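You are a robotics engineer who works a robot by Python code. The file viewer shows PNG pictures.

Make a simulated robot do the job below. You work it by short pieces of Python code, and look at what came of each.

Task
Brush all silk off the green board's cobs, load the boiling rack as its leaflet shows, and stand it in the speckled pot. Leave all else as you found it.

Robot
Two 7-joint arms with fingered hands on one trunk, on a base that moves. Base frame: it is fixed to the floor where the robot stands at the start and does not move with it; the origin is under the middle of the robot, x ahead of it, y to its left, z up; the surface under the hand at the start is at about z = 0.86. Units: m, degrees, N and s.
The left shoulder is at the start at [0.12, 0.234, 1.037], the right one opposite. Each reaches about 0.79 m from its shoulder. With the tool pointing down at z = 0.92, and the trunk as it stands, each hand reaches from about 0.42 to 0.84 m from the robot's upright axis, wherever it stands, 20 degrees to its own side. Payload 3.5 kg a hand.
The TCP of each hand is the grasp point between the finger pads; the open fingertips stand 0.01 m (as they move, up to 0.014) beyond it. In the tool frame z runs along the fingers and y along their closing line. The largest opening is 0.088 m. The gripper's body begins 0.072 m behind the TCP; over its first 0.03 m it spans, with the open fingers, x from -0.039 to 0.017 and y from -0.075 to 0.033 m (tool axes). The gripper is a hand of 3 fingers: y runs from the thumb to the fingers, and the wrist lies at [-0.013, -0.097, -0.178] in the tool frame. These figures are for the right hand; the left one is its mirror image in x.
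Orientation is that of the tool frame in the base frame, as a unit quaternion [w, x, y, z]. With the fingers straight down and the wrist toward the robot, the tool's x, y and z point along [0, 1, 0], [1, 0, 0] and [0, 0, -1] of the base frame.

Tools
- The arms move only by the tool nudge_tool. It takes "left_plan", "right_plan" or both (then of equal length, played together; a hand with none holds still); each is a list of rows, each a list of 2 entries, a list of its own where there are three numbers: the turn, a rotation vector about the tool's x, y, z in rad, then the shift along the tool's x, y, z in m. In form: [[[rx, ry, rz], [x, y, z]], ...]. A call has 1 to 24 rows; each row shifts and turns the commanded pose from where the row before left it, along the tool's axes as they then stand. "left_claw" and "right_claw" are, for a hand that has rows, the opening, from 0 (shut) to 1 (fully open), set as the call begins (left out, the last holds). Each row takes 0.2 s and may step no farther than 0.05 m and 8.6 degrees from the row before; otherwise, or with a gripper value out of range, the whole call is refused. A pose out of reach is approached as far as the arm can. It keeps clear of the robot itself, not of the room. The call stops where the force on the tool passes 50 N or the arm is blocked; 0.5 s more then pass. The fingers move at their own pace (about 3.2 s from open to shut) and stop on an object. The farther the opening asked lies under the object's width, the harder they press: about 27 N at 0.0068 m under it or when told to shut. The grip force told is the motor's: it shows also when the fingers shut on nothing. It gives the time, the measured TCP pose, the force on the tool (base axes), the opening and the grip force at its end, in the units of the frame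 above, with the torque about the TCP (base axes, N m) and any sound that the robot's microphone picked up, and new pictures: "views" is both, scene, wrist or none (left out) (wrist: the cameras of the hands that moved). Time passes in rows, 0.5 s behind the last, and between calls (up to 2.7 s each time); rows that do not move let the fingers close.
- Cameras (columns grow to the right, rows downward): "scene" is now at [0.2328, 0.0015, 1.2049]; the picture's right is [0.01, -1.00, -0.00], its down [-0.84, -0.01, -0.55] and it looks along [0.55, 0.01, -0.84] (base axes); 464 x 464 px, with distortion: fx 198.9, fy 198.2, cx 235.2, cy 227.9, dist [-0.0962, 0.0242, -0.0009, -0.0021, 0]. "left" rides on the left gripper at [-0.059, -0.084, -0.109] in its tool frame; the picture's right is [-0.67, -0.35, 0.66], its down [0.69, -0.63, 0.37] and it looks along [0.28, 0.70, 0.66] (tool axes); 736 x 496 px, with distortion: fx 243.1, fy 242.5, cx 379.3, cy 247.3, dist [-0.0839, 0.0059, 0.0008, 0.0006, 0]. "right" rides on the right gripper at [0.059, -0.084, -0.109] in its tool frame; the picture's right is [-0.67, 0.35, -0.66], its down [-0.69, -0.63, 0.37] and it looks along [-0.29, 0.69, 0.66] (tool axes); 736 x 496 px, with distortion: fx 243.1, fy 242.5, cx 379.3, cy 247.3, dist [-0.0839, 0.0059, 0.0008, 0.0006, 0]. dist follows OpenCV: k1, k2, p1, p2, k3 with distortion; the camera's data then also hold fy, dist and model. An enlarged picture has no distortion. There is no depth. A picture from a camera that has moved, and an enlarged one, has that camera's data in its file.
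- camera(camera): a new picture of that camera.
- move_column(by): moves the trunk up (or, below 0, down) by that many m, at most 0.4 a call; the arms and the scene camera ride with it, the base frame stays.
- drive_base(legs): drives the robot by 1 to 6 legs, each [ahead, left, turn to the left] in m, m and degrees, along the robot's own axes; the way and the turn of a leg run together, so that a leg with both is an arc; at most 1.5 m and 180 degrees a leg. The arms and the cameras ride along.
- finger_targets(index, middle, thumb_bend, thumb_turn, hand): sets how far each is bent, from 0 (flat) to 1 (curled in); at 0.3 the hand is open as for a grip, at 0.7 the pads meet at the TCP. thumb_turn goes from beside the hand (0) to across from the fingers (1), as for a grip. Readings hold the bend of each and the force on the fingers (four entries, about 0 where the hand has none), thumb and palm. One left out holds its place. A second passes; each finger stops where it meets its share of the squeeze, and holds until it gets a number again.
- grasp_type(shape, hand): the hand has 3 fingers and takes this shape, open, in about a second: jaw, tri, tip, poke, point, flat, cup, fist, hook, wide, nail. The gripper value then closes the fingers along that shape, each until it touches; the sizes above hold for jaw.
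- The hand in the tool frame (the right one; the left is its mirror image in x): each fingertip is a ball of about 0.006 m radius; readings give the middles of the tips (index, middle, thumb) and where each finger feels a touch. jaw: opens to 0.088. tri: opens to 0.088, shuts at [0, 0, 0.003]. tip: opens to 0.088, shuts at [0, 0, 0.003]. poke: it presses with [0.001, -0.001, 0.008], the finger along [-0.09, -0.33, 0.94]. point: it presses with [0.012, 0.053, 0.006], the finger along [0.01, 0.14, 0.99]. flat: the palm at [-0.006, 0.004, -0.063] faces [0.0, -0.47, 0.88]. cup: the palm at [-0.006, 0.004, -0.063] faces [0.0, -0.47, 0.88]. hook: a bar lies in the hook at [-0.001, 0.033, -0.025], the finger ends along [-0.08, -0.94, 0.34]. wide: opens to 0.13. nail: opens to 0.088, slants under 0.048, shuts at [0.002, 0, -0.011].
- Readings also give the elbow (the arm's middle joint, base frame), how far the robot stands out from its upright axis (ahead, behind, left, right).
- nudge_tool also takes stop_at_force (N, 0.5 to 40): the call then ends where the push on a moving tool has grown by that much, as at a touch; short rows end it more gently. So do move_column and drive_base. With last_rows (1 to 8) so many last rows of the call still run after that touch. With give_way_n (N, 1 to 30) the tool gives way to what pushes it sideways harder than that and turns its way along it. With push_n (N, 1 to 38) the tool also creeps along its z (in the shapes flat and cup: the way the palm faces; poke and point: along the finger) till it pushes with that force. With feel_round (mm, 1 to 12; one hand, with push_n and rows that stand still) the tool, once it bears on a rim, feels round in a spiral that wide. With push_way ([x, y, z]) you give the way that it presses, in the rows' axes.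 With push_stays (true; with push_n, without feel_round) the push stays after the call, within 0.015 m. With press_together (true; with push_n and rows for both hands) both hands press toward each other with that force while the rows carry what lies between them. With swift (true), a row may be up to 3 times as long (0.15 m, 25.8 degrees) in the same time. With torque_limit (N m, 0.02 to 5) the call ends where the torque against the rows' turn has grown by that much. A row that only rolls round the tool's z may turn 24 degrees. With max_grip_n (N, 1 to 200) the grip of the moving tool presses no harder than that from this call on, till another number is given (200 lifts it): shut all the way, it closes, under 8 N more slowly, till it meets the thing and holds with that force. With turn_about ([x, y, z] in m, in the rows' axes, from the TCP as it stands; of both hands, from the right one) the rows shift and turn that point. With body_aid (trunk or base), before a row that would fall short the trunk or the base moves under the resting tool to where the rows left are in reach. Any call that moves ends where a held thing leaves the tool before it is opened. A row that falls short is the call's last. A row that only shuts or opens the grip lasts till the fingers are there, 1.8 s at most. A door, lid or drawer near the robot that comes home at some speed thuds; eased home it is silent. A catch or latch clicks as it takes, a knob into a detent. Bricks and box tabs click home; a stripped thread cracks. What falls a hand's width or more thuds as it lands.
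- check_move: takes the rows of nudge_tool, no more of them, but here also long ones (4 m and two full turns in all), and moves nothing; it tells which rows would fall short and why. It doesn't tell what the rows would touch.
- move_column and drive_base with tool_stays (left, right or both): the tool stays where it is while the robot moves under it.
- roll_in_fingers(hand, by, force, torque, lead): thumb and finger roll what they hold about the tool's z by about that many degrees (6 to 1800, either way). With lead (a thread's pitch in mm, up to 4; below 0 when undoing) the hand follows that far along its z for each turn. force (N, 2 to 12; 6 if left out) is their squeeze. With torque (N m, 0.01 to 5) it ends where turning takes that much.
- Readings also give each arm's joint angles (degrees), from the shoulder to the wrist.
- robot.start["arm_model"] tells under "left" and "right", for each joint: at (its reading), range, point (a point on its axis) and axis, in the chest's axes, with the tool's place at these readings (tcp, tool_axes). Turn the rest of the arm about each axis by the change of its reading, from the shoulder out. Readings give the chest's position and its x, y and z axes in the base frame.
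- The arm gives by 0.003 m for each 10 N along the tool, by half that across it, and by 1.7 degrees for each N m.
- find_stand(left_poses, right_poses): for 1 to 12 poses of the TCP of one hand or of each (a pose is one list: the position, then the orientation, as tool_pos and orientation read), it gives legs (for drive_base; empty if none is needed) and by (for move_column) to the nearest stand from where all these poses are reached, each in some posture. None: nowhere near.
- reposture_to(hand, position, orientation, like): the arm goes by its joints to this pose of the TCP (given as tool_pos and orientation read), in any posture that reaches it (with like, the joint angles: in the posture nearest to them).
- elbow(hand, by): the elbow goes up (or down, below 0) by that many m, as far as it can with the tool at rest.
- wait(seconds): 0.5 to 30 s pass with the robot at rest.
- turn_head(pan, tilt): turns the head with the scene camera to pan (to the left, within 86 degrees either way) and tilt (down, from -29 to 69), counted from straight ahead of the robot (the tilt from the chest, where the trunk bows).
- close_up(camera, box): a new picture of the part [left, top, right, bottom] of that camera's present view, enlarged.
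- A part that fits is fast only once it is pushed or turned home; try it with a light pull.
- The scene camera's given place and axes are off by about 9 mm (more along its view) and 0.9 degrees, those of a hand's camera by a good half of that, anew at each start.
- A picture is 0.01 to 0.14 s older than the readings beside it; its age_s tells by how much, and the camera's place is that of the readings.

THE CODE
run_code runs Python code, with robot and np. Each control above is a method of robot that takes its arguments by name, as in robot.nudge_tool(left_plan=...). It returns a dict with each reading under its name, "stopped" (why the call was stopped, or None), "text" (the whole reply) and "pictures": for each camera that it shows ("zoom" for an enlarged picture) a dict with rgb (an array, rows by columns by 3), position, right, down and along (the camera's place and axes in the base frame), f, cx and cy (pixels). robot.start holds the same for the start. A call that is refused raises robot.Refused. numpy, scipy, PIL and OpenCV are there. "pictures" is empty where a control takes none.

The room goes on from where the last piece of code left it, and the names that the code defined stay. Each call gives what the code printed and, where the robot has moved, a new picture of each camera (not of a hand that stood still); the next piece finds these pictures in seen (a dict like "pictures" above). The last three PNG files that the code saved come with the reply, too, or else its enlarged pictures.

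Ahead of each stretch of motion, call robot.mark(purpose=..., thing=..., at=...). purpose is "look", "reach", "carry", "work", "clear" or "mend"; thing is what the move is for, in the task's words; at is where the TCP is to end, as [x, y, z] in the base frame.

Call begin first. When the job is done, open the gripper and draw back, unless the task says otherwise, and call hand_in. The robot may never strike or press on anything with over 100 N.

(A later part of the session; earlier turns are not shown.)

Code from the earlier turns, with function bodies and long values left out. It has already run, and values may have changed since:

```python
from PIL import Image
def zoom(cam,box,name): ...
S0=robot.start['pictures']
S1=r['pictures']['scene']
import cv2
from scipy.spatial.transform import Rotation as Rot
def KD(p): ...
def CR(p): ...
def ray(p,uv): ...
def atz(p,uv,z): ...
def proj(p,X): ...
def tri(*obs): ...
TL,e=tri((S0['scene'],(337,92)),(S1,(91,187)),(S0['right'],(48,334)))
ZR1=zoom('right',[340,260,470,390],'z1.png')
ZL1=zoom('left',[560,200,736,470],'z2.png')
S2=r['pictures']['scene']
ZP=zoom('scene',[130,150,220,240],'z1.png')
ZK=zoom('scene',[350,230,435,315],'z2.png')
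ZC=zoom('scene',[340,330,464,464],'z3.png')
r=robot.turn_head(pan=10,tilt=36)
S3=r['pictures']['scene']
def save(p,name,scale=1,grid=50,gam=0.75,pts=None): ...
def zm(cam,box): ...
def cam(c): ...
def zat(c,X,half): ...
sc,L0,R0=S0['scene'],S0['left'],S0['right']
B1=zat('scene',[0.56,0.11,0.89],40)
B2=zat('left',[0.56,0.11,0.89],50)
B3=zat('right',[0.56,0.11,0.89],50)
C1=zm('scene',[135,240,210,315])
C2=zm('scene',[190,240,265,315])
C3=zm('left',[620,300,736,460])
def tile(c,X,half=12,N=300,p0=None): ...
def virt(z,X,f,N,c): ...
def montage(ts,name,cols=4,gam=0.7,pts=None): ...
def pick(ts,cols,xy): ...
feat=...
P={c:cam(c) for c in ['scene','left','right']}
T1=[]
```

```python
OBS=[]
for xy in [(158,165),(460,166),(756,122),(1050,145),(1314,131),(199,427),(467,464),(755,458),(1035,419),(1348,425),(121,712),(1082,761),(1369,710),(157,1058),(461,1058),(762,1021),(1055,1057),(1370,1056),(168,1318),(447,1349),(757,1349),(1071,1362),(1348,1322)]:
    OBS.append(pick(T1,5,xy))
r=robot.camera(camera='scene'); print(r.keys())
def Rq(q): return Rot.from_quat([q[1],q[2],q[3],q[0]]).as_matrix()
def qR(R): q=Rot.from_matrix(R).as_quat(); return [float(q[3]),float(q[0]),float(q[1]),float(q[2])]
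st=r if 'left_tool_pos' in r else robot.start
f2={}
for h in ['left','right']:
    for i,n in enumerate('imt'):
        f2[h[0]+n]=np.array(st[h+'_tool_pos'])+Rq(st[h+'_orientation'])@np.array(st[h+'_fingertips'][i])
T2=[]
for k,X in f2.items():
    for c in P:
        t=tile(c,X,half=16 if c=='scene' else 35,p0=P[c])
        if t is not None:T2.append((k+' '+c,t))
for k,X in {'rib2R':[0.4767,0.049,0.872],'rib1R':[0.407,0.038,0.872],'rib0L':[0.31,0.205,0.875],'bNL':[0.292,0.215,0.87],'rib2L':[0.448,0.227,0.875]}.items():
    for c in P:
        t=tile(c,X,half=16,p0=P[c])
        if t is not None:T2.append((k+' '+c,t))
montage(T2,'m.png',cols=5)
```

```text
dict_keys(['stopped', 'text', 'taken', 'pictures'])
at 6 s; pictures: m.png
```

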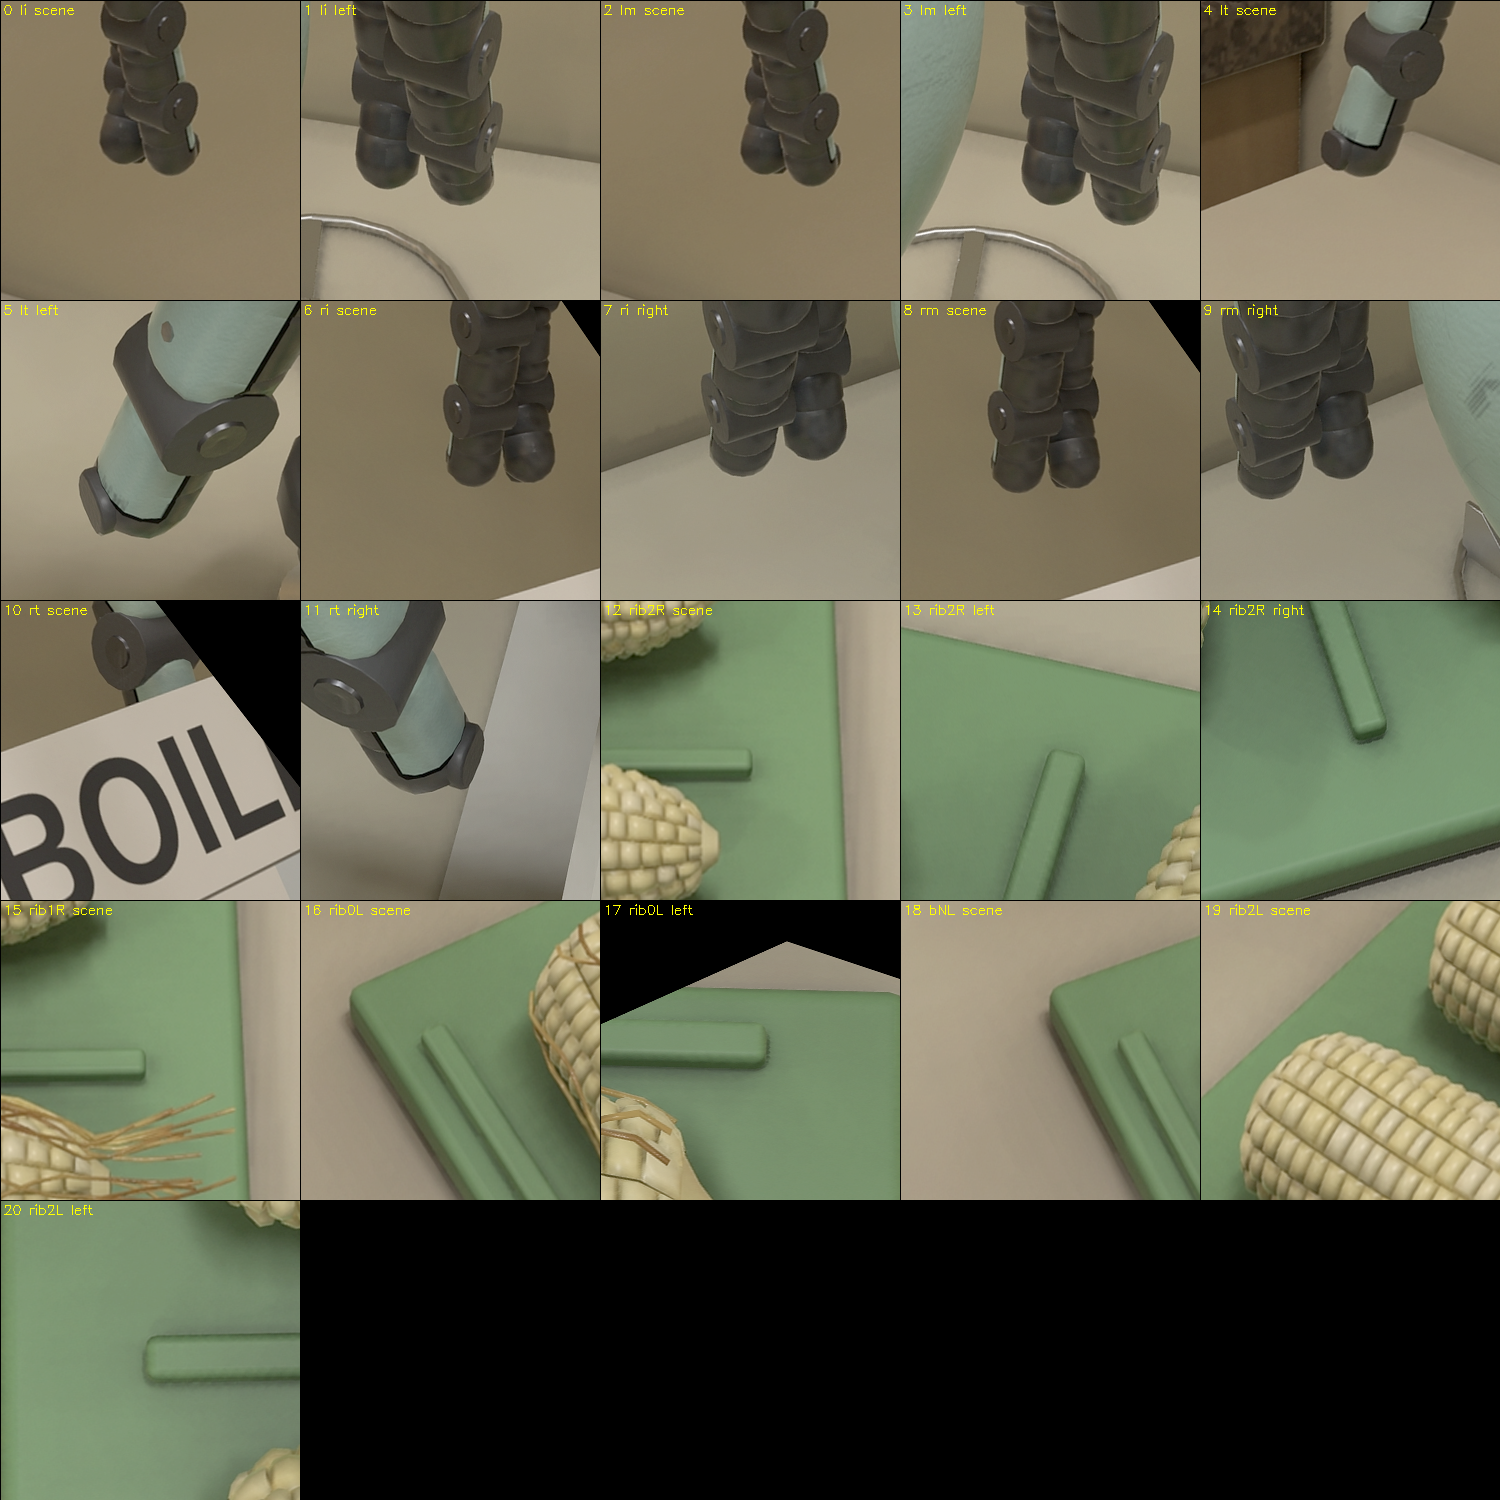

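```python
from scipy.optimize import least_squares
KN=[]  # known points
st1=dict(left=np.array([0.487,0.2808,1.0629])-robot.start['left_tool_pos'],right=np.array([0.5327,-0.1729,1.1067])-robot.start['right_tool_pos'])
for xy,s in [((170,149),.0006),((765,149),.0006),((461,174),.0005),((1053,174),.0005),((1362,150),.001),((140,490),.0015),((474,460),.0006),((1073,462),.0006),((741,445),.0005),((1342,448),.0005),((425,750),.0015)]:
    k,t,uv=pick(T2,5,xy);KN.append((f2[k]+st1['left' if k[0]=='l' else 'right'],t,uv,s))
for xy in [(752,757),(1069,754),(1369,724),(431,1028),(766,1040)]: OBS.append(pick(T2,5,xy))
def tag(p,c): p['cam']=c;p['R0']=CR(p);return p
for p in [S1,S2,S3,sc,ZK,ZC,ZP,B1,C1,C2]: tag(p,'scene')
for p in [L0,B2,C3,ZL1]: tag(p,'left')
for p in [R0,B3,ZR1]: tag(p,'right')
_zm=zm;_cam=cam
def zm(c,box): return tag(_zm(c,box),c)
def cam(c): return tag(_cam(c),c)
OBS+= [('hub',ZK,(210,134)),('bFL',ZK,(422,310)),('rib0L',ZC,(77,226)),('rib1L',ZC,(163,122)),('leafTL',S1,(92,187)),('leafTL',sc,(338,91.5))]
CAL={c:np.zeros(6) for c in P}
def fix(p,cal=None):
    cal=cal or CAL
    if p.get('fixed'): return p
    x=cal[p['cam']];Rw=Rot.from_rotvec(p['R0'].T@x[3:]).as_matrix()
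    q=dict(p);q['position']=p['position']+p['R0'].T@x[:3]
    for k in ['right','down','along']: q[k]=Rw@p[k]
    q['fixed']=True
    return q
def T(*obs): return tri(*[(fix(p),uv) for p,uv in obs])
def Z(p,uv,z): return atz(fix(p),uv,z)
SAMEZ=[['rib4R','rib3R','rib2R','rib0L','rib1L'],['bFR','bFL']]
def bundle():
    global CAL,PT
    names=sorted({o[0] for o in OBS})
    X0=[tri(*[(p,uv) for k,p,uv in OBS if k==n])[0] for n in names]
    cs=list(CAL)
    pre=[(names.index(k),None,p,ray(p,uv),0.0005) for k,p,uv in OBS]+[(None,X,p,ray(p,uv),s) for X,p,uv,s in KN]
    def res(x):
        o=[];Xs=x[18:].reshape(-1,3)
        for i,X,p,d,s in pre:
            c=x[6*cs.index(p['cam']):][:6]
            X=Xs[i] if X is None else X
            o+=list(np.cross(X-p['position']-p['R0'].T@c[:3],Rot.from_rotvec(p['R0'].T@c[3:]).apply(d))/s)
        for j,c in enumerate(cs):
            k=1 if c=='scene' else .55
            o+=list(x[6*j:6*j+6]/(k*np.array([.005,.005,.008,.01,.01,.01])))
        for g in SAMEZ:
            z=np.array([Xs[names.index(n)][2] for n in g]);o+=list((z-z.mean())/.0004)
        return np.array(o)
    s=least_squares(res,np.r_[np.zeros(18),np.ravel(X0)],loss='soft_l1')
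    CAL={c:s.x[6*j:6*j+6] for j,c in enumerate(cs)};PT=dict(zip(names,s.x[18:].reshape(-1,3)))
    sd=np.sqrt(np.diag(np.linalg.inv(s.jac.T@s.jac)))
    print(CAL);print(sd[:18]);print(np.linalg.norm(s.fun[:3*len(pre)].reshape(-1,3),axis=1).round(1))
bundle()
for k,v in PT.items():print(k,v)
```

```text
{'scene': array([-0.0012,  0.0068,  0.0055,  0.0265, -0.0012, -0.0147]), 'left': array([-0.0031, -0.0007,  0.0009,  0.0038, -0.0052, -0.0033]), 'right': array([ 0.0002,  0.0028, -0.0016,  0.006 , -0.0002, -0.0015])}
[0.0007 0.0008 0.0004 0.0019 0.0017 0.0007 0.001  0.0007 0.0013 0.0025
 0.0046 0.0015 0.0007 0.0006 0.0013 0.0029 0.0035 0.0015]
[0.3 0.  0.3 0.5 0.3 0.2 0.2 0.4 0.3 1.1 0.9 0.8 0.1 0.7 0.3 0.8 0.6 0.7
 0.5 1.  0.8 0.3 0.3 0.4 0.2 0.2 1.3 0.7 1.  0.5 1.8 0.9 0.6 0.9 1.1 1.
 2.2 0.1 2.5 0.9 0.5 1.3 0.6 0.4 0.3]
bFL [0.5975 0.2707 0.8693]
bFR [0.6295 0.0534 0.8694]
foot [ 0.4812 -0.0784  0.8599]
hub [0.646  0.3886 0.8762]
leafTL [ 0.438  -0.0899  1.1255]
rib0L [0.3121 0.2081 0.8752]
rib1L [0.382  0.2185 0.8752]
rib2R [0.478  0.0509 0.8752]
rib3R [0.5477 0.0611 0.8753]
rib4R [0.6175 0.0716 0.8753]
tube [ 0.6832 -0.1161  0.9215]
at 6 s; pictures: none, as the robot has not moved
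```

```python
def ortho(ps,z,x0,x1,y0,y1,res=0.0005,name=None,grid=0.05,gam=0.7):
    H=int((x1-x0)/res);W=int((y1-y0)/res)
    gy,gx=np.meshgrid(y1-np.arange(W)*res,x1-np.arange(H)*res)
    X=np.c_[gx.ravel(),gy.ravel(),np.full(H*W,z)]
    out=np.zeros((H,W,3),np.uint8)
    for p in ps:
        q=fix(p);uv=proj(q,X).astype(np.float32).reshape(H,W,2);h,w=p['rgb'].shape[:2]
        c=(X-q['position'])@CR(q).T
        m=(uv[...,0]>1)&(uv[...,0]<w-2)&(uv[...,1]>1)&(uv[...,1]<h-2)&((c[:,2]>0)&(np.hypot(c[:,0],c[:,1])<2.4*c[:,2])).reshape(H,W)
        out[m]=cv2.remap(p['rgb'],uv[...,0],uv[...,1],cv2.INTER_CUBIC)[m]
    out=(255*(out/255.)**gam).astype(np.uint8)
    if grid:
      for x in np.arange(np.ceil(x0/grid),x1/grid)*grid:
        for y in np.arange(np.ceil(y0/grid),y1/grid)*grid:
            cv2.drawMarker(out,(int(round((y1-y)/res)),int(round((x1-x)/res))),(255,0,0),0,7,1)
        cv2.putText(out,f'{x:.2f}',(0,int((x1-x)/res)),0,0.4,(0,0,255),1)
      for y in np.arange(np.ceil(y0/grid),y1/grid)*grid: cv2.putText(out,f'{y:.2f}',(int((y1-y)/res)-14,12),0,0.4,(0,0,255),1)
    if name: Image.fromarray(out).save(name)
    return out
ortho([S1,S2,sc,S3],0.858,0.1,0.95,-0.7,0.8,res=0.001,name='o1.png',grid=0.1)
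ortho([R0],0.86,0.4,0.95,-0.65,0.25,res=0.001,name='o2.png',grid=0.05)
LC=zm('left',[440,120,736,450]);SC=zm('scene',[125,155,285,315])
a=ortho([LC],0.893,0.27,0.72,-0.02,0.3,res=0.0005);b=ortho([SC],0.893,0.27,0.72,-0.02,0.3,res=0.0005)
Image.fromarray(np.hstack([a,b])).save('o3.png')
print(T((B1,(340,211)),(B3,(616,337))),T((B1,(340,341)),(B3,(393,445))))
```

```text
(array([0.5812, 0.0734, 0.8936]), [0.0009, 0.0009]) (array([0.5118, 0.063 , 0.8927]), [0.0006, 0.0006])
at 6 s; pictures: o1.png, o2.png, o3.png
```

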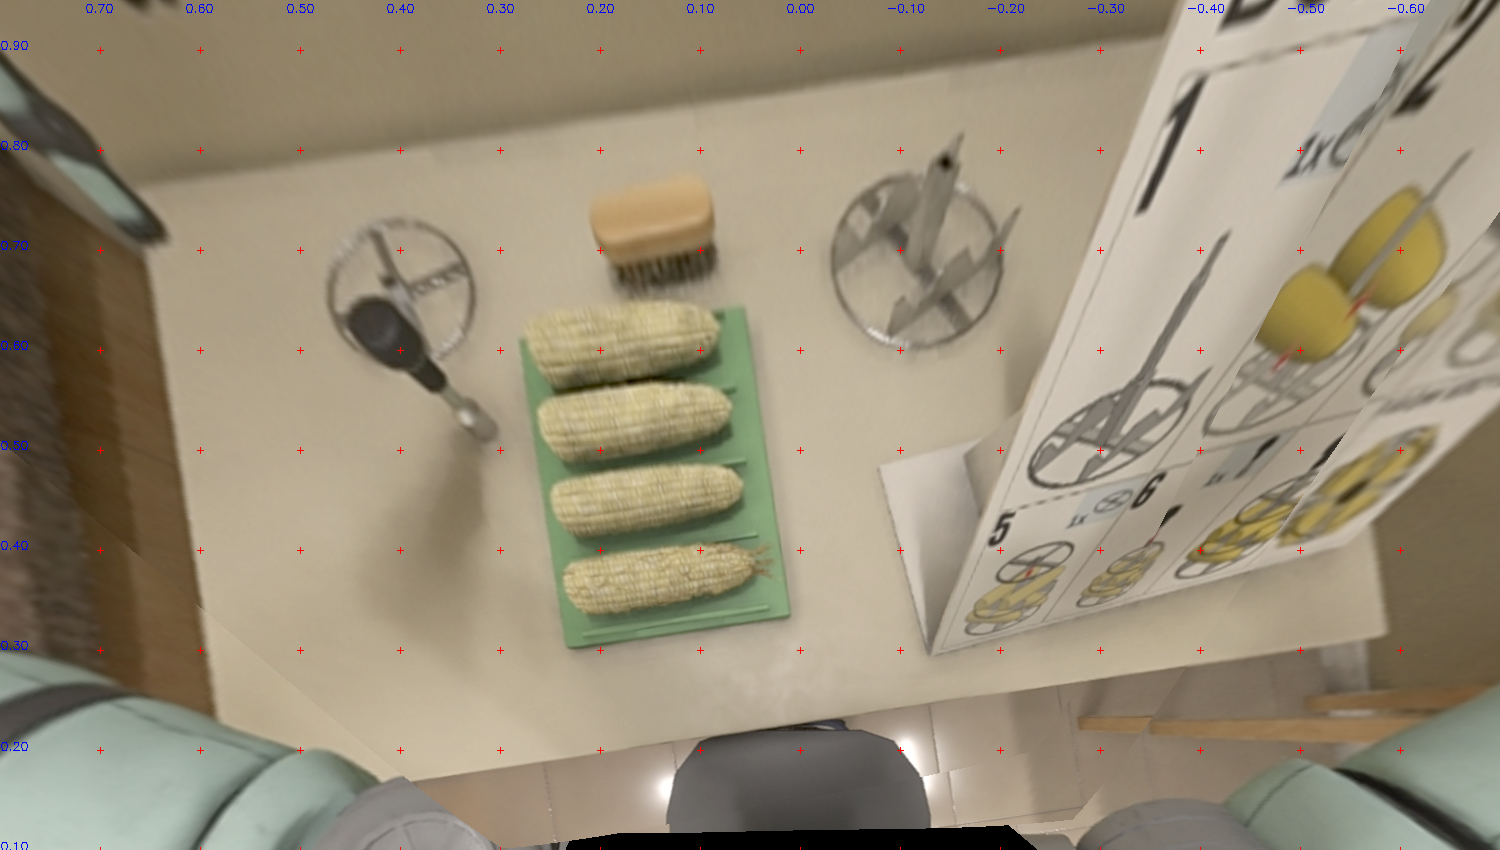

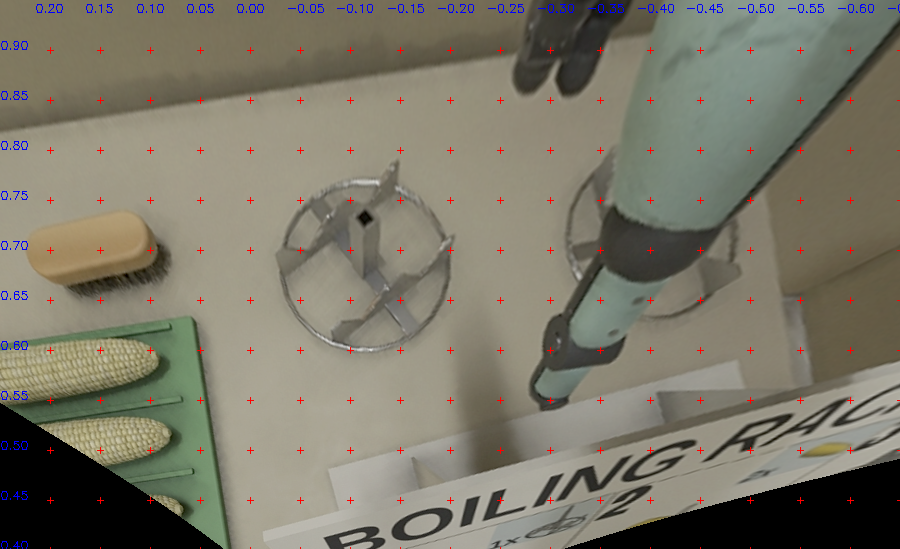

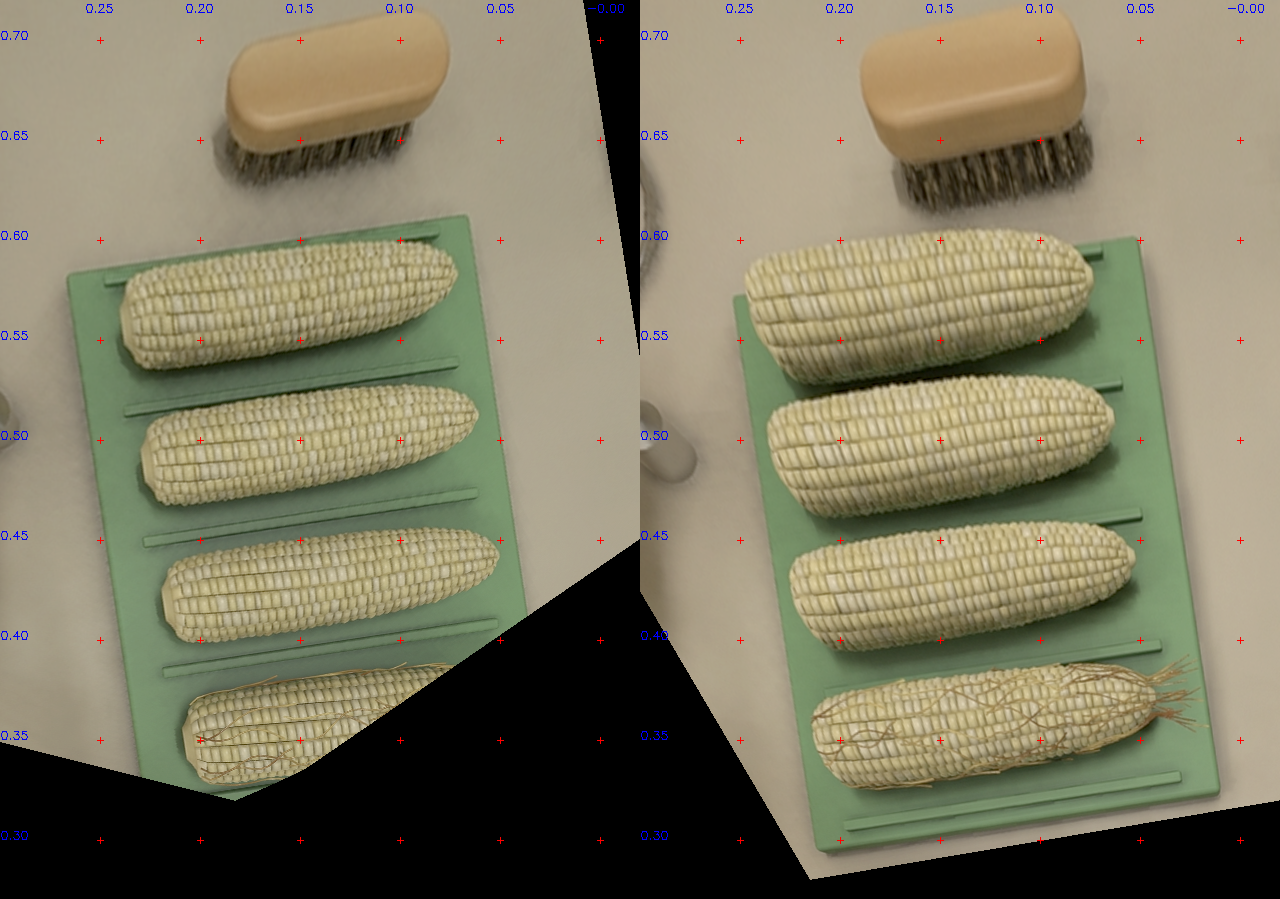

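```python
from scipy.spatial.transform import Slerp, RotationSpline
from scipy.interpolate import PchipInterpolator, CubicSpline
AM=robot.start['arm_model']
ST=dict(robot.start)
def upd(r):
    for k,v in r.items():
        if k!='pictures': ST[k]=v
    return r
def pose(h): return np.array(ST[h+'_tool_pos'],float),Rq(ST[h+'_orientation'])
def Rz(a): return Rot.from_euler('z',a,degrees=True).as_matrix()
def Rx(a): return Rot.from_euler('x',a,degrees=True).as_matrix()
def Ry(a): return Rot.from_euler('y',a,degrees=True).as_matrix()
def Rax(ax,a): return Rot.from_rotvec(np.array(ax)/np.linalg.norm(ax)*np.radians(a)).as_matrix()
RD=np.array([[0,1,0],[1,0,0],[0,0,-1.]])
def down(yaw,pitch=0,roll=0): return Rz(yaw)@Ry(-pitch)@Rx(roll)@RD   # pitch>0: fingers point ahead; roll>0: fingers point left
def chest(): return np.array(ST['chest position']),np.array(ST['chest axes']).T
def rod(a,t):
    K=np.array([[0,-a[2],a[1]],[a[2],0,-a[0]],[-a[1],a[0],0]]);return np.eye(3)+np.sin(t)*K+(1-np.cos(t))*K@K
def fk(h,q,ch=None):
    m=AM[h];c,C=ch or chest()
    R=C.copy();t=c.copy();pts=[];axs=[]
    for i in range(7):
        a=np.array(m['axis'][i]);a=a/np.linalg.norm(a);p=np.array(m['point'][i])
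        pts.append(R@p+t);axs.append(R@a)
        Ri=rod(a,np.radians(q[i]-m['at'][i]));t=t+R@(p-Ri@p);R=R@Ri
    return R@np.array(m['tcp'])+t,R@np.array(m['tool_axes']).T,np.array(pts),np.array(axs)
def ik(h,p,R,q0,ch=None,it=60):
    q=np.array(q0,float);rg=np.array(AM[h]['range'])
    for _ in range(it):
        pp,RR,pts,axs=fk(h,q,ch)
        e=np.r_[p-pp,0.3*Rot.from_matrix(R@RR.T).as_rotvec()]
        if np.linalg.norm(e)<2e-4:break
        J=np.r_[np.cross(axs,pp-pts).T,0.3*axs.T]
        for k in range(2):
            dq=np.degrees(J.T@np.linalg.solve(J@J.T+2e-4*np.eye(6),e))
            bad=((q<=rg[:,0]+2.01)&(dq<0))|((q>=rg[:,1]-2.01)&(dq>0))
            if not bad.any():break
            J[:,bad]=0
        dq*=min(1,10/np.abs(dq).max())
        q=np.clip(q+dq,rg[:,0]+2,rg[:,1]-2)
    return q,np.linalg.norm(e),pts
def path(start,wps,n=None,v=0.035,w=6.5,ease=True):
    ps=np.array([start[0]]+[np.array(a[0],float) for a in wps]);Rs=Rot.from_matrix([start[1]]+[a[1] for a in wps])
    seg=np.array([max(np.linalg.norm(ps[i+1]-ps[i])/v,np.degrees((Rs[i].inv()*Rs[i+1]).magnitude())/w,1e-3) for i in range(len(wps))])
    s=np.r_[0,np.cumsum(seg)]
    if n is None: n=max(2,int(np.ceil(s[-1]*1.05+0.5)))
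    u=np.arange(1,n+1)/n
    if ease: 
        wt=np.ones(n);wt[0]=.5;wt[-1]=.4
        if n>4: wt[1]=.85;wt[-2]=.75
        u=np.cumsum(wt)/wt.sum()
    u=np.clip(u*s[-1],0,s[-1])
    Pp=PchipInterpolator(s,ps)(u);Rr=Slerp(s,Rs)(u).as_matrix()
    return list(zip(Pp,Rr))
def rows(start,pts):
    p,R=start;o=[]
    for p1,R1 in pts:
        o.append([Rot.from_matrix(R.T@R1).as_rotvec().tolist(),(R.T@(p1-p)).tolist()]);p,R=p1,R1
    return o
def sim(h,pts,q=None,ch=None,show=1):
    q=ST[h+'_joint angles'] if q is None else q;out=[]
    for i,(p,R) in enumerate(pts):
        q,e,jp=ik(h,p,R,q,ch);out.append((q,e,jp))
        if show and (i%show==0 or i==len(pts)-1): print(i,p.round(3),q.round(0),round(e,4),'elb',jp[3].round(3),'leaf',round(leafd(h,jp,p,R),3))
    return out
LBL=np.array([0.296,-0.131,0.86]);LTL=PT['leafTL'];LDIR=np.array([0.259,-0.966,0])
LP=np.array([LBL+(LTL-LBL)*a+LDIR*b for a in np.linspace(0,1,25) for b in np.linspace(0,0.43,40)])
def body(h,jp,p,R):
    s=1 if h=='right' else -1
    o=[]
    for a,b,r in [(jp[1],jp[3],.055),(jp[3],jp[5],.047),(jp[5],jp[6],.047),(jp[6],p+R@[-.013*s,-.04,-.105],.045),(p+R@[-.013*s,-.04,-.105],p+R@[0,0.01,-.06],.03),(p+R@[0,-.045,-.07],p+R@[0,-.045,0],.012),(p+R@[0,.04,-.05],p+R@[0,.045,0],.014),(p+R@[.065*s,-.095,-.12],p+R@[.059*s,-.084,-.109],.028)]:
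        for t in np.linspace(0,1,10): o.append(np.r_[a+(b-a)*t,r])
    return np.array(o)
def leafd(h,jp,p,R):
    B=body(h,jp,p,R);return (np.linalg.norm(B[:,None,:3]-LP[None],axis=2)-B[:,3:]).min()
for h in ['left','right']: print(fk(h,ST[h+'_joint angles'])[0],pose(h)[0],fk(h,ST[h+'_joint angles'])[2])
g=(np.array([0.718,-0.402,0.985]),down(-20))
print(robot.check_move(right_plan=rows(pose('right'),[g]))['text'])
print(robot.find_stand(right_poses=[list(g[0])+qR(g[1])])['text'])
```

```text
[0.4817 0.2799 1.0657] [0.4868 0.2808 1.0632] [[0.0948 0.1734 1.0234]
 [0.1194 0.2347 1.0364]
 [0.1477 0.3183 1.0556]
 [0.2344 0.5026 1.1172]
 [0.2948 0.4472 1.1669]
 [0.3841 0.2924 1.2432]
 [0.4175 0.2924 1.1994]]
[ 0.5281 -0.1727  1.1087] [ 0.5325 -0.1728  1.1069] [[ 0.0947 -0.1726  1.0233]
 [ 0.1186 -0.2305  1.0483]
 [ 0.1697 -0.2947  1.0861]
 [ 0.3051 -0.4242  1.1869]
 [ 0.3592 -0.3571  1.2291]
 [ 0.4307 -0.1856  1.2862]
 [ 0.4639 -0.1855  1.2423]]
every row is in reach
right fingertips at the last pose, as now bent (base frame): [[0.766, -0.414, 0.983], [0.762, -0.427, 0.982], [0.671, -0.385, 0.984]]
legs: [[0.075, 0.0, 0.0]]
by: 0.0
at 6 s; pictures: scene
```

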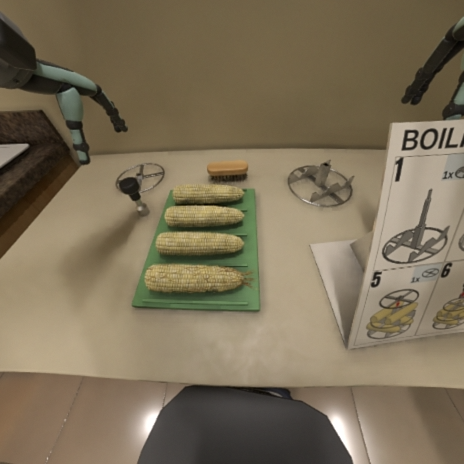

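```python
import copy
AM=copy.deepcopy(robot.start['arm_model'])
for h in AM:
    AM[h]['tcp']=list(np.array(AM[h]['tcp'])+chest()[1].T@(pose(h)[0]-fk(h,ST[h+'_joint angles'])[0]))
CH0=chest()
def chat(x,y,hd,dz,ch=None,at=(0,0,0)):
    c,C=ch or CH0
    R=Rz(hd-at[2]); return R@(c-[at[0],at[1],0])+[x,y,dz],R@C
def tryp(h,wps,ch,q=None):
    q=ST[h+'_joint angles'] if q is None else q
    s=fk(h,q,ch)[:2];res=[]
    for wp in wps:
        pts=path(s,[wp]);o=sim(h,pts,q,ch,0);q=o[-1][0];s=wp
        print('  ',h,q.round(0),'err',round(max(a[1] for a in o),4),'elb',o[-1][2][3].round(2),'leaf',round(leafd(h,o[-1][2],*wp),3),round(min(leafd(h,a[2],*b) for a,b in zip(o,pts)),3))
    return q
u=np.array([.147,-.989,0]);fw=np.array([.989,.147,0]);up=np.array([0,0,1.])
COB=[np.array([0.3608,0.1243,0.8935])+fw*.0705*i for i in range(4)]
for dz in [.15,.22,.3]:
    print('dz',dz)
    tryp('right',[([0.718,-0.402,0.985],down(-15))],chat(0.02,-.1,8,dz))
    ch=chat(-.07,.18,8.5,dz)
    tryp('right',[([0.675,0.13,0.895],down(12,0,15)),(COB[0]-.05*u+.055*up,down(8.5,0,15)),(COB[0]+.07*u+.05*up,down(8.5,0,28))],ch)
    tryp('left',[(COB[0]-.06*u,down(8.5,a,-50)) for a in [30,-33]],ch)
Zb=[zat(c,[.675,.13,.89],48) for c in ['scene','left','right']]
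Image.fromarray(np.vstack([np.hstack([ortho([p],z,0.61,0.74,0.055,0.205,res=0.0003,grid=0.025) for p in Zb]) for z in [0.885,0.903]])).save('o1.png')
```

```text
dz 0.15
   right [  88.   81.  -77.   91. -136.   70. -134.] err 0.0 elb [ 0.38 -0.54  1.22] leaf 0.009 0.009
   right [  82.   47.  -67.   65. -124.   49. -151.] err 0.0001 elb [ 0.36 -0.12  1.12] leaf -0.03 -0.033
   right [ 130.   51. -122.  142. -162.   70.  -55.] err 0.0148 elb [ 0.35 -0.09  1.32] leaf 0.142 -0.032
   right [  14.   45.   -0.  142. -160.   92. -155.] err 0.0288 elb [ 0.13 -0.25  0.96] leaf 0.052 0.052
   left [ -5.  -9. -28. 121.  35. -36.   9.] err 0.0326 elb [-0.09  0.36  0.89] leaf 0.292 0.292
   left [  23.  -21.  -10.  118.   58. -127.   95.] err 0.0001 elb [0.05 0.32 0.9 ] leaf 0.286 0.286
dz 0.22
   right [  81.   77.  -78.   88. -141.   62. -127.] err 0.0 elb [ 0.38 -0.53  1.25] leaf 0.022 0.022
   right [  77.   40.  -68.   55. -122.   41. -153.] err 0.0001 elb [ 0.36 -0.1   1.15] leaf -0.009 -0.013
   right [ 130.   39. -132.  133. -162.   62.  -44.] err 0.0474 elb [ 0.37 -0.05  1.36] leaf 0.164 -0.017
   right [  10.   58.  -16.  137. -162.   66. -135.] err 0.0531 elb [ 0.12 -0.29  1.07] leaf 0.058 0.058
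   left [ -3.  -3. -28. 108.  47. -20.  -7.] err 0.0276 elb [-0.08  0.39  0.95] leaf 0.292 0.292
   left [  17.  -21.   -8.  109.   48. -110.   77.] err 0.0001 elb [0.03 0.32 0.96] leaf 0.286 0.286
dz 0.3
   right [  74.   70.  -79.   81. -146.   54. -119.] err 0.0 elb [ 0.39 -0.52  1.29] leaf 0.031 0.031
   right [  74.   28.  -66.   33. -109.   31. -170.] err 0.0001 elb [ 0.35 -0.05  1.19] leaf 0.034 0.02
   right [ 132.    4. -145.  120. -162.   57.  -12.] err 0.0696 elb [0.32 0.14 1.42] leaf 0.198 0.008
   right [   2.   40.  -14.  125. -162.   60. -155.] err 0.1039 elb [ 0.06 -0.23  1.09] leaf 0.057 0.057
   left [  8.  10. -40.  91.  51.   7. -10.] err 0.0222 elb [-0.04  0.46  1.02] leaf 0.292 0.292
   left [ 14. -21.  -4.  96.  42. -92.  60.] err 0.0001 elb [0.02 0.32 1.04] leaf 0.286 0.286
at 6 s; pictures: o1.png
```

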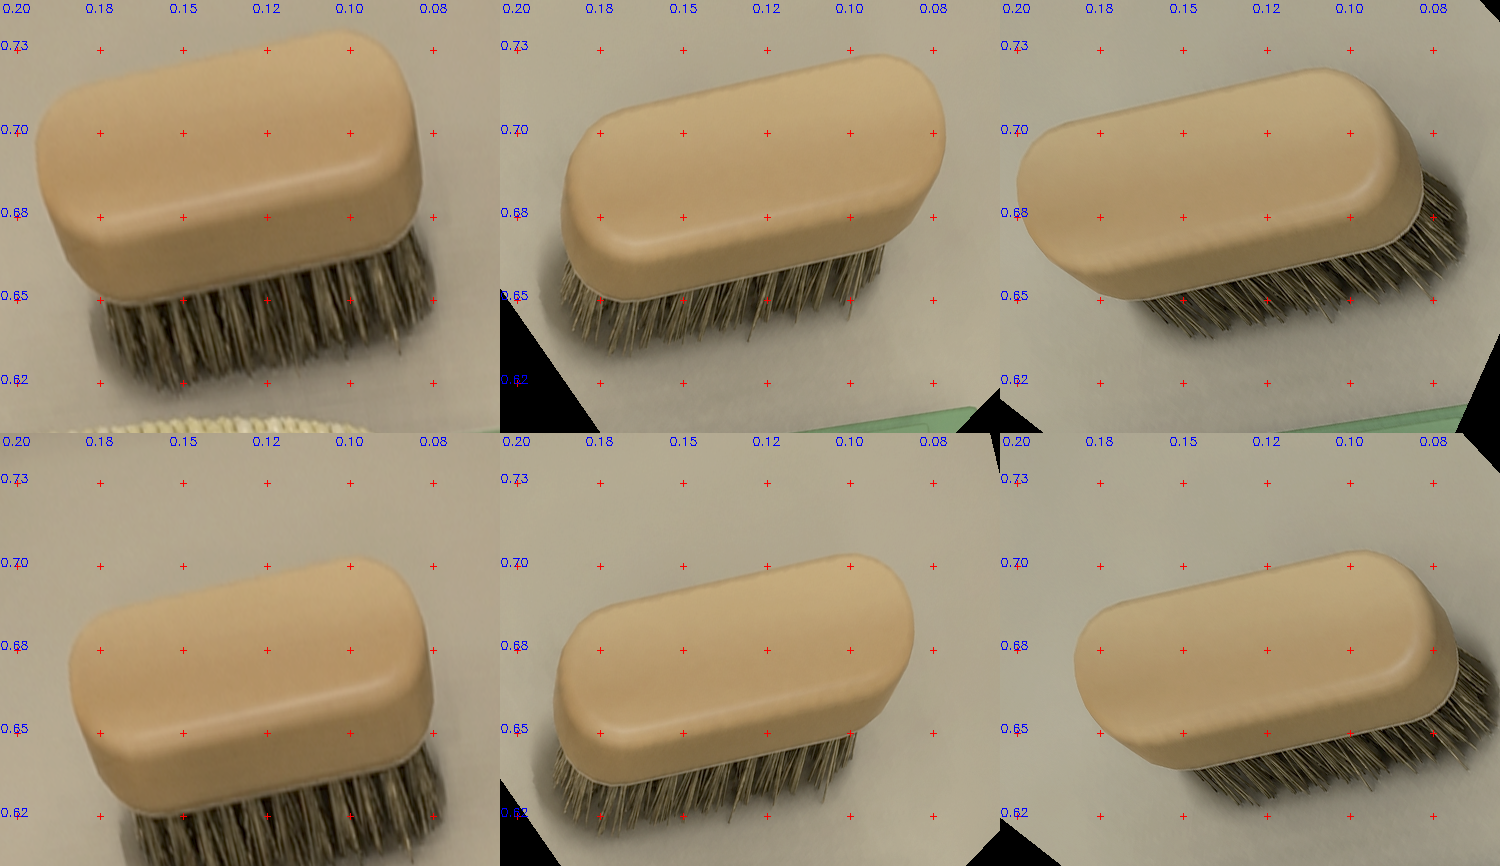

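```python
def rel(wp,stand,dz=0):
    x,y,hd=ST['robot x, y, heading'];R=Rz(hd-stand[2])
    return R@(np.array(wp[0])-[stand[0],stand[1],0])+[x,y,-dz],R@wp[1]
def chk(L=None,R=None,stand=None,dz=0):
    kw={}
    for h,w in [('left',L),('right',R)]:
        if w: kw[h+'_plan']=rows(pose(h),[rel(a,stand,dz) if stand else (np.array(a[0],float),a[1]) for a in w])
    t=robot.check_move(**kw)['text']
    return ' | '.join(l for l in t.split('\n') if 'fingertips' not in l)
def family(h,p,R,ch,q0=None):
    q,e,jp=ik(h,np.array(p),R,ST[h+'_joint angles'] if q0 is None else q0,ch,200)
    if e>1e-3: return []
    out=[(q,jp)];rg=np.array(AM[h]['range'])
    for sg in (1,-1):
        qq=q.copy();prev=None
        for k in range(25):
            pp,RR,pts,axs=fk(h,qq,ch);n=np.linalg.svd(np.r_[np.cross(axs,pp-pts).T,axs.T])[2][-1]
            n=n*(sg*np.sign(n[0]) if prev is None else np.sign(n@prev));prev=n
            q2=qq+10*n
            if (q2<rg[:,0]+2).any() or (q2>rg[:,1]-2).any():break
            qq,e,jp=ik(h,np.array(p),R,q2,ch)
            if e>1e-3:break
            out=out+[(qq,jp)] if sg>0 else [(qq,jp)]+out
    return out
def marg(h,q): rg=np.array(AM[h]['range']);return min((q-rg[:,0]).min(),(rg[:,1]-q).min())
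def best(h,p,R,ch,q0=None):
    f=family(h,p,R,ch,q0)
    if not f:return 'none'
    q,jp=max(f,key=lambda a:marg(h,a[0]));return f'{marg(h,q):.0f} {q.round(0)} elb {jp[3].round(2)} leaf {leafd(h,jp,np.array(p),R):.3f} n{len(f)}'
Lw=[(COB[0]-.06*u,down(8.5,a,-50)) for a in [0,30,-33,30]]
Rw=[(COB[0]+.15*up,down(8.5,0,15)),(COB[0]+.07*u+.05*up,down(8.5,0,28)),(COB[0]-.05*u+.06*up,down(8.5,0,15)),(COB[0]-.05*u+.06*up,down(8.5,0,15))]
for stand in [(-.22,.05,8.5),(-.28,.08,8.5)]:
  for dz in [0,.2]:
    print(stand,dz);print('  ',chk(Lw,Rw,stand,dz))
    ch=chat(*stand,dz)
    for w in Lw[1:3]:print('   L',best('left',*w,ch))
    for w in Rw[1:3]:print('   R',best('right',*w,ch))
```

```text
(-0.22, 0.05, 8.5) 0
   every row is in reach
   L 26 [ 37.   5.  -0. 118.  54. -69.  42.] elb [-0.03  0.33  0.75] leaf 0.292 n25
   L 51 [  65.   30.  -14.   93.  104. -112.  113.] elb [0.09 0.42 0.88] leaf 0.286 n25
   R 31 [  93.   67.  -60.  113. -132.   72. -117.] elb [ 0.19 -0.32  1.06] leaf 0.059 n21
   R 40 [ 127.   45.  -92.   98. -124.   72. -105.] elb [ 0.21 -0.18  1.17] leaf 0.150 n19
(-0.22, 0.05, 8.5) 0.2
   every row is in reach
   L 51 [ 31.  29. -31.  93.  37.  -9.  40.] elb [-0.07  0.43  0.96] leaf 0.292 n31
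   L 63 [ 62.  42. -51.  81.  97. -58.  81.] elb [0.06 0.47 1.08] leaf 0.286 n28
   R 9 [  77.   59.  -75.  107. -155.   50.  -98.] elb [ 0.19 -0.31  1.17] leaf 0.059 n12
   R 22 [ 123.   28. -122.   95. -142.   45.  -62.] elb [ 0.22 -0.1   1.32] leaf 0.187 n14
(-0.28, 0.08, 8.5) 0
   every row is in reach
   L 40 [ 48.  21. -17. 104.  45. -49.  57.] elb [-0.03  0.42  0.79] leaf 0.292 n24
   L 58 [ 80.  36. -35.  75. 106. -89. 100.] elb [0.06 0.46 0.95] leaf 0.286 n29
   R 44 [ 101.   69.  -72.  100. -116.   58. -125.] elb [ 0.13 -0.29  1.09] leaf 0.059 n23
   R 45 [ 123.   47.  -92.   89. -119.   66. -116.] elb [ 0.15 -0.16  1.15] leaf 0.173 n19
(-0.28, 0.08, 8.5) 0.2
   every row is in reach
   L 51 [ 46.  28. -43.  78. -33.  -5. 118.] elb [-0.05  0.45  0.99] leaf 0.292 n31
   L 55 [ 73.  32. -57.  60. 106. -56.  71.] elb [0.05 0.44 1.1 ] leaf 0.286 n28
   R 27 [  86.   60.  -85.   94. -137.   34. -102.] elb [ 0.14 -0.28  1.2 ] leaf 0.059 n20
   R 29 [ 116.   34. -117.   86. -135.   40.  -79.] elb [ 0.17 -0.11  1.29] leaf 0.195 n15
at 6 s; pictures: scene
```

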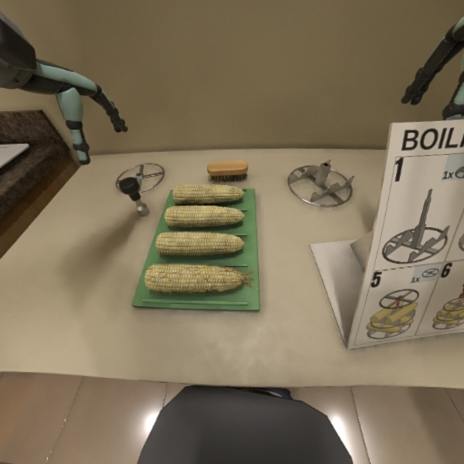

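```python
def show(r,hs=('left','right')):
    upd(r)
    print('t',r.get('t'),'stopped',r['stopped'],'base',ST['robot x, y, heading'],'chest',ST['chest position'])
    for h in hs: print(h[0],ST[h+'_tool_pos'],ST[h+'_orientation'],'F',ST[h+'_contact_force'],'T',ST[h+'_torque'],'gap',ST[h+'_finger_gap'],'g',ST[h+'_grasp_force'],ST[h+'_finger forces'],'q',ST[h+'_joint angles'],'elb',ST[h+'_elbow'])
    for l in r['text'].split('\n'):
        k=l.split(':')[0]
        if k not in robot.start: print('  >',l)
    return r
robot.mark(purpose='reach',thing='brush',at=[0.6765,0.1345,0.897])
r=show(robot.move_column(by=0.15))
print(ST['chest axes'],ST['trunk travel left (down, up)'],ST['stands out'])
def leg(to,frm=None):
    x,y,hd=frm or ST['robot x, y, heading'];th=to[2]-hd
    d=Rz(-hd-th/2)@[to[0]-x,to[1]-y,0]/np.sinc(np.radians(th)/2/np.pi)
    return [float(d[0]),float(d[1]),float(th)]
P={c:cam(c) for c in P}
T3=[]
for k in ['bFR','bFL','tube','hub','foot','rib0L','leafTL','rib2R']:
    for c in P:
        t=tile(c,PT[k],half=14,p0=P[c])
        if t is not None:T3.append((k+' '+c,t))
montage(T3,'m.png',cols=5,pts=np.array(list(PT.values())))
```

```text
t 7.9 stopped None base [-0.002, -0.0043, -0.1] chest [0.0007, 0.0014, 1.195]
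l [0.4879, 0.2805, 1.2114] [-0.001, 0.707, 0.707, -0.002] F [0.0, 0.0, -0.3] T [-0.02, -0.01, 0.01] gap 0.0876 g 0.1 [0.0, 0.0, 0.0, 0.1, 0.0, 0.1] q [88.3, 84.6, -50.4, 111.0, 116.1, -102.5, 81.0] elb [0.2012, 0.4879, 1.2916]
r [0.5348, -0.1745, 1.2555] [0.001, 0.708, 0.706, -0.001] F [0.7, 0.5, 0.4] T [0.01, -0.03, 0.0] gap 0.0875 g 0.1 [0.0, 0.0, 0.0, 0.0, 0.0, 0.0] q [118.3, 67.2, -80.3, 96.0, -120.0, 96.0, -153.0] elb [0.2564, -0.4025, 1.3634]
[[0.9956, 0.0, -0.0937], [0.0, 1.0, -0.0004], [0.0937, 0.0004, 0.9956]] [-0.271, 0.183] [0.598, 0.23, 0.554, 0.472]
at 8 s; pictures: scene, right, left, m.png
```

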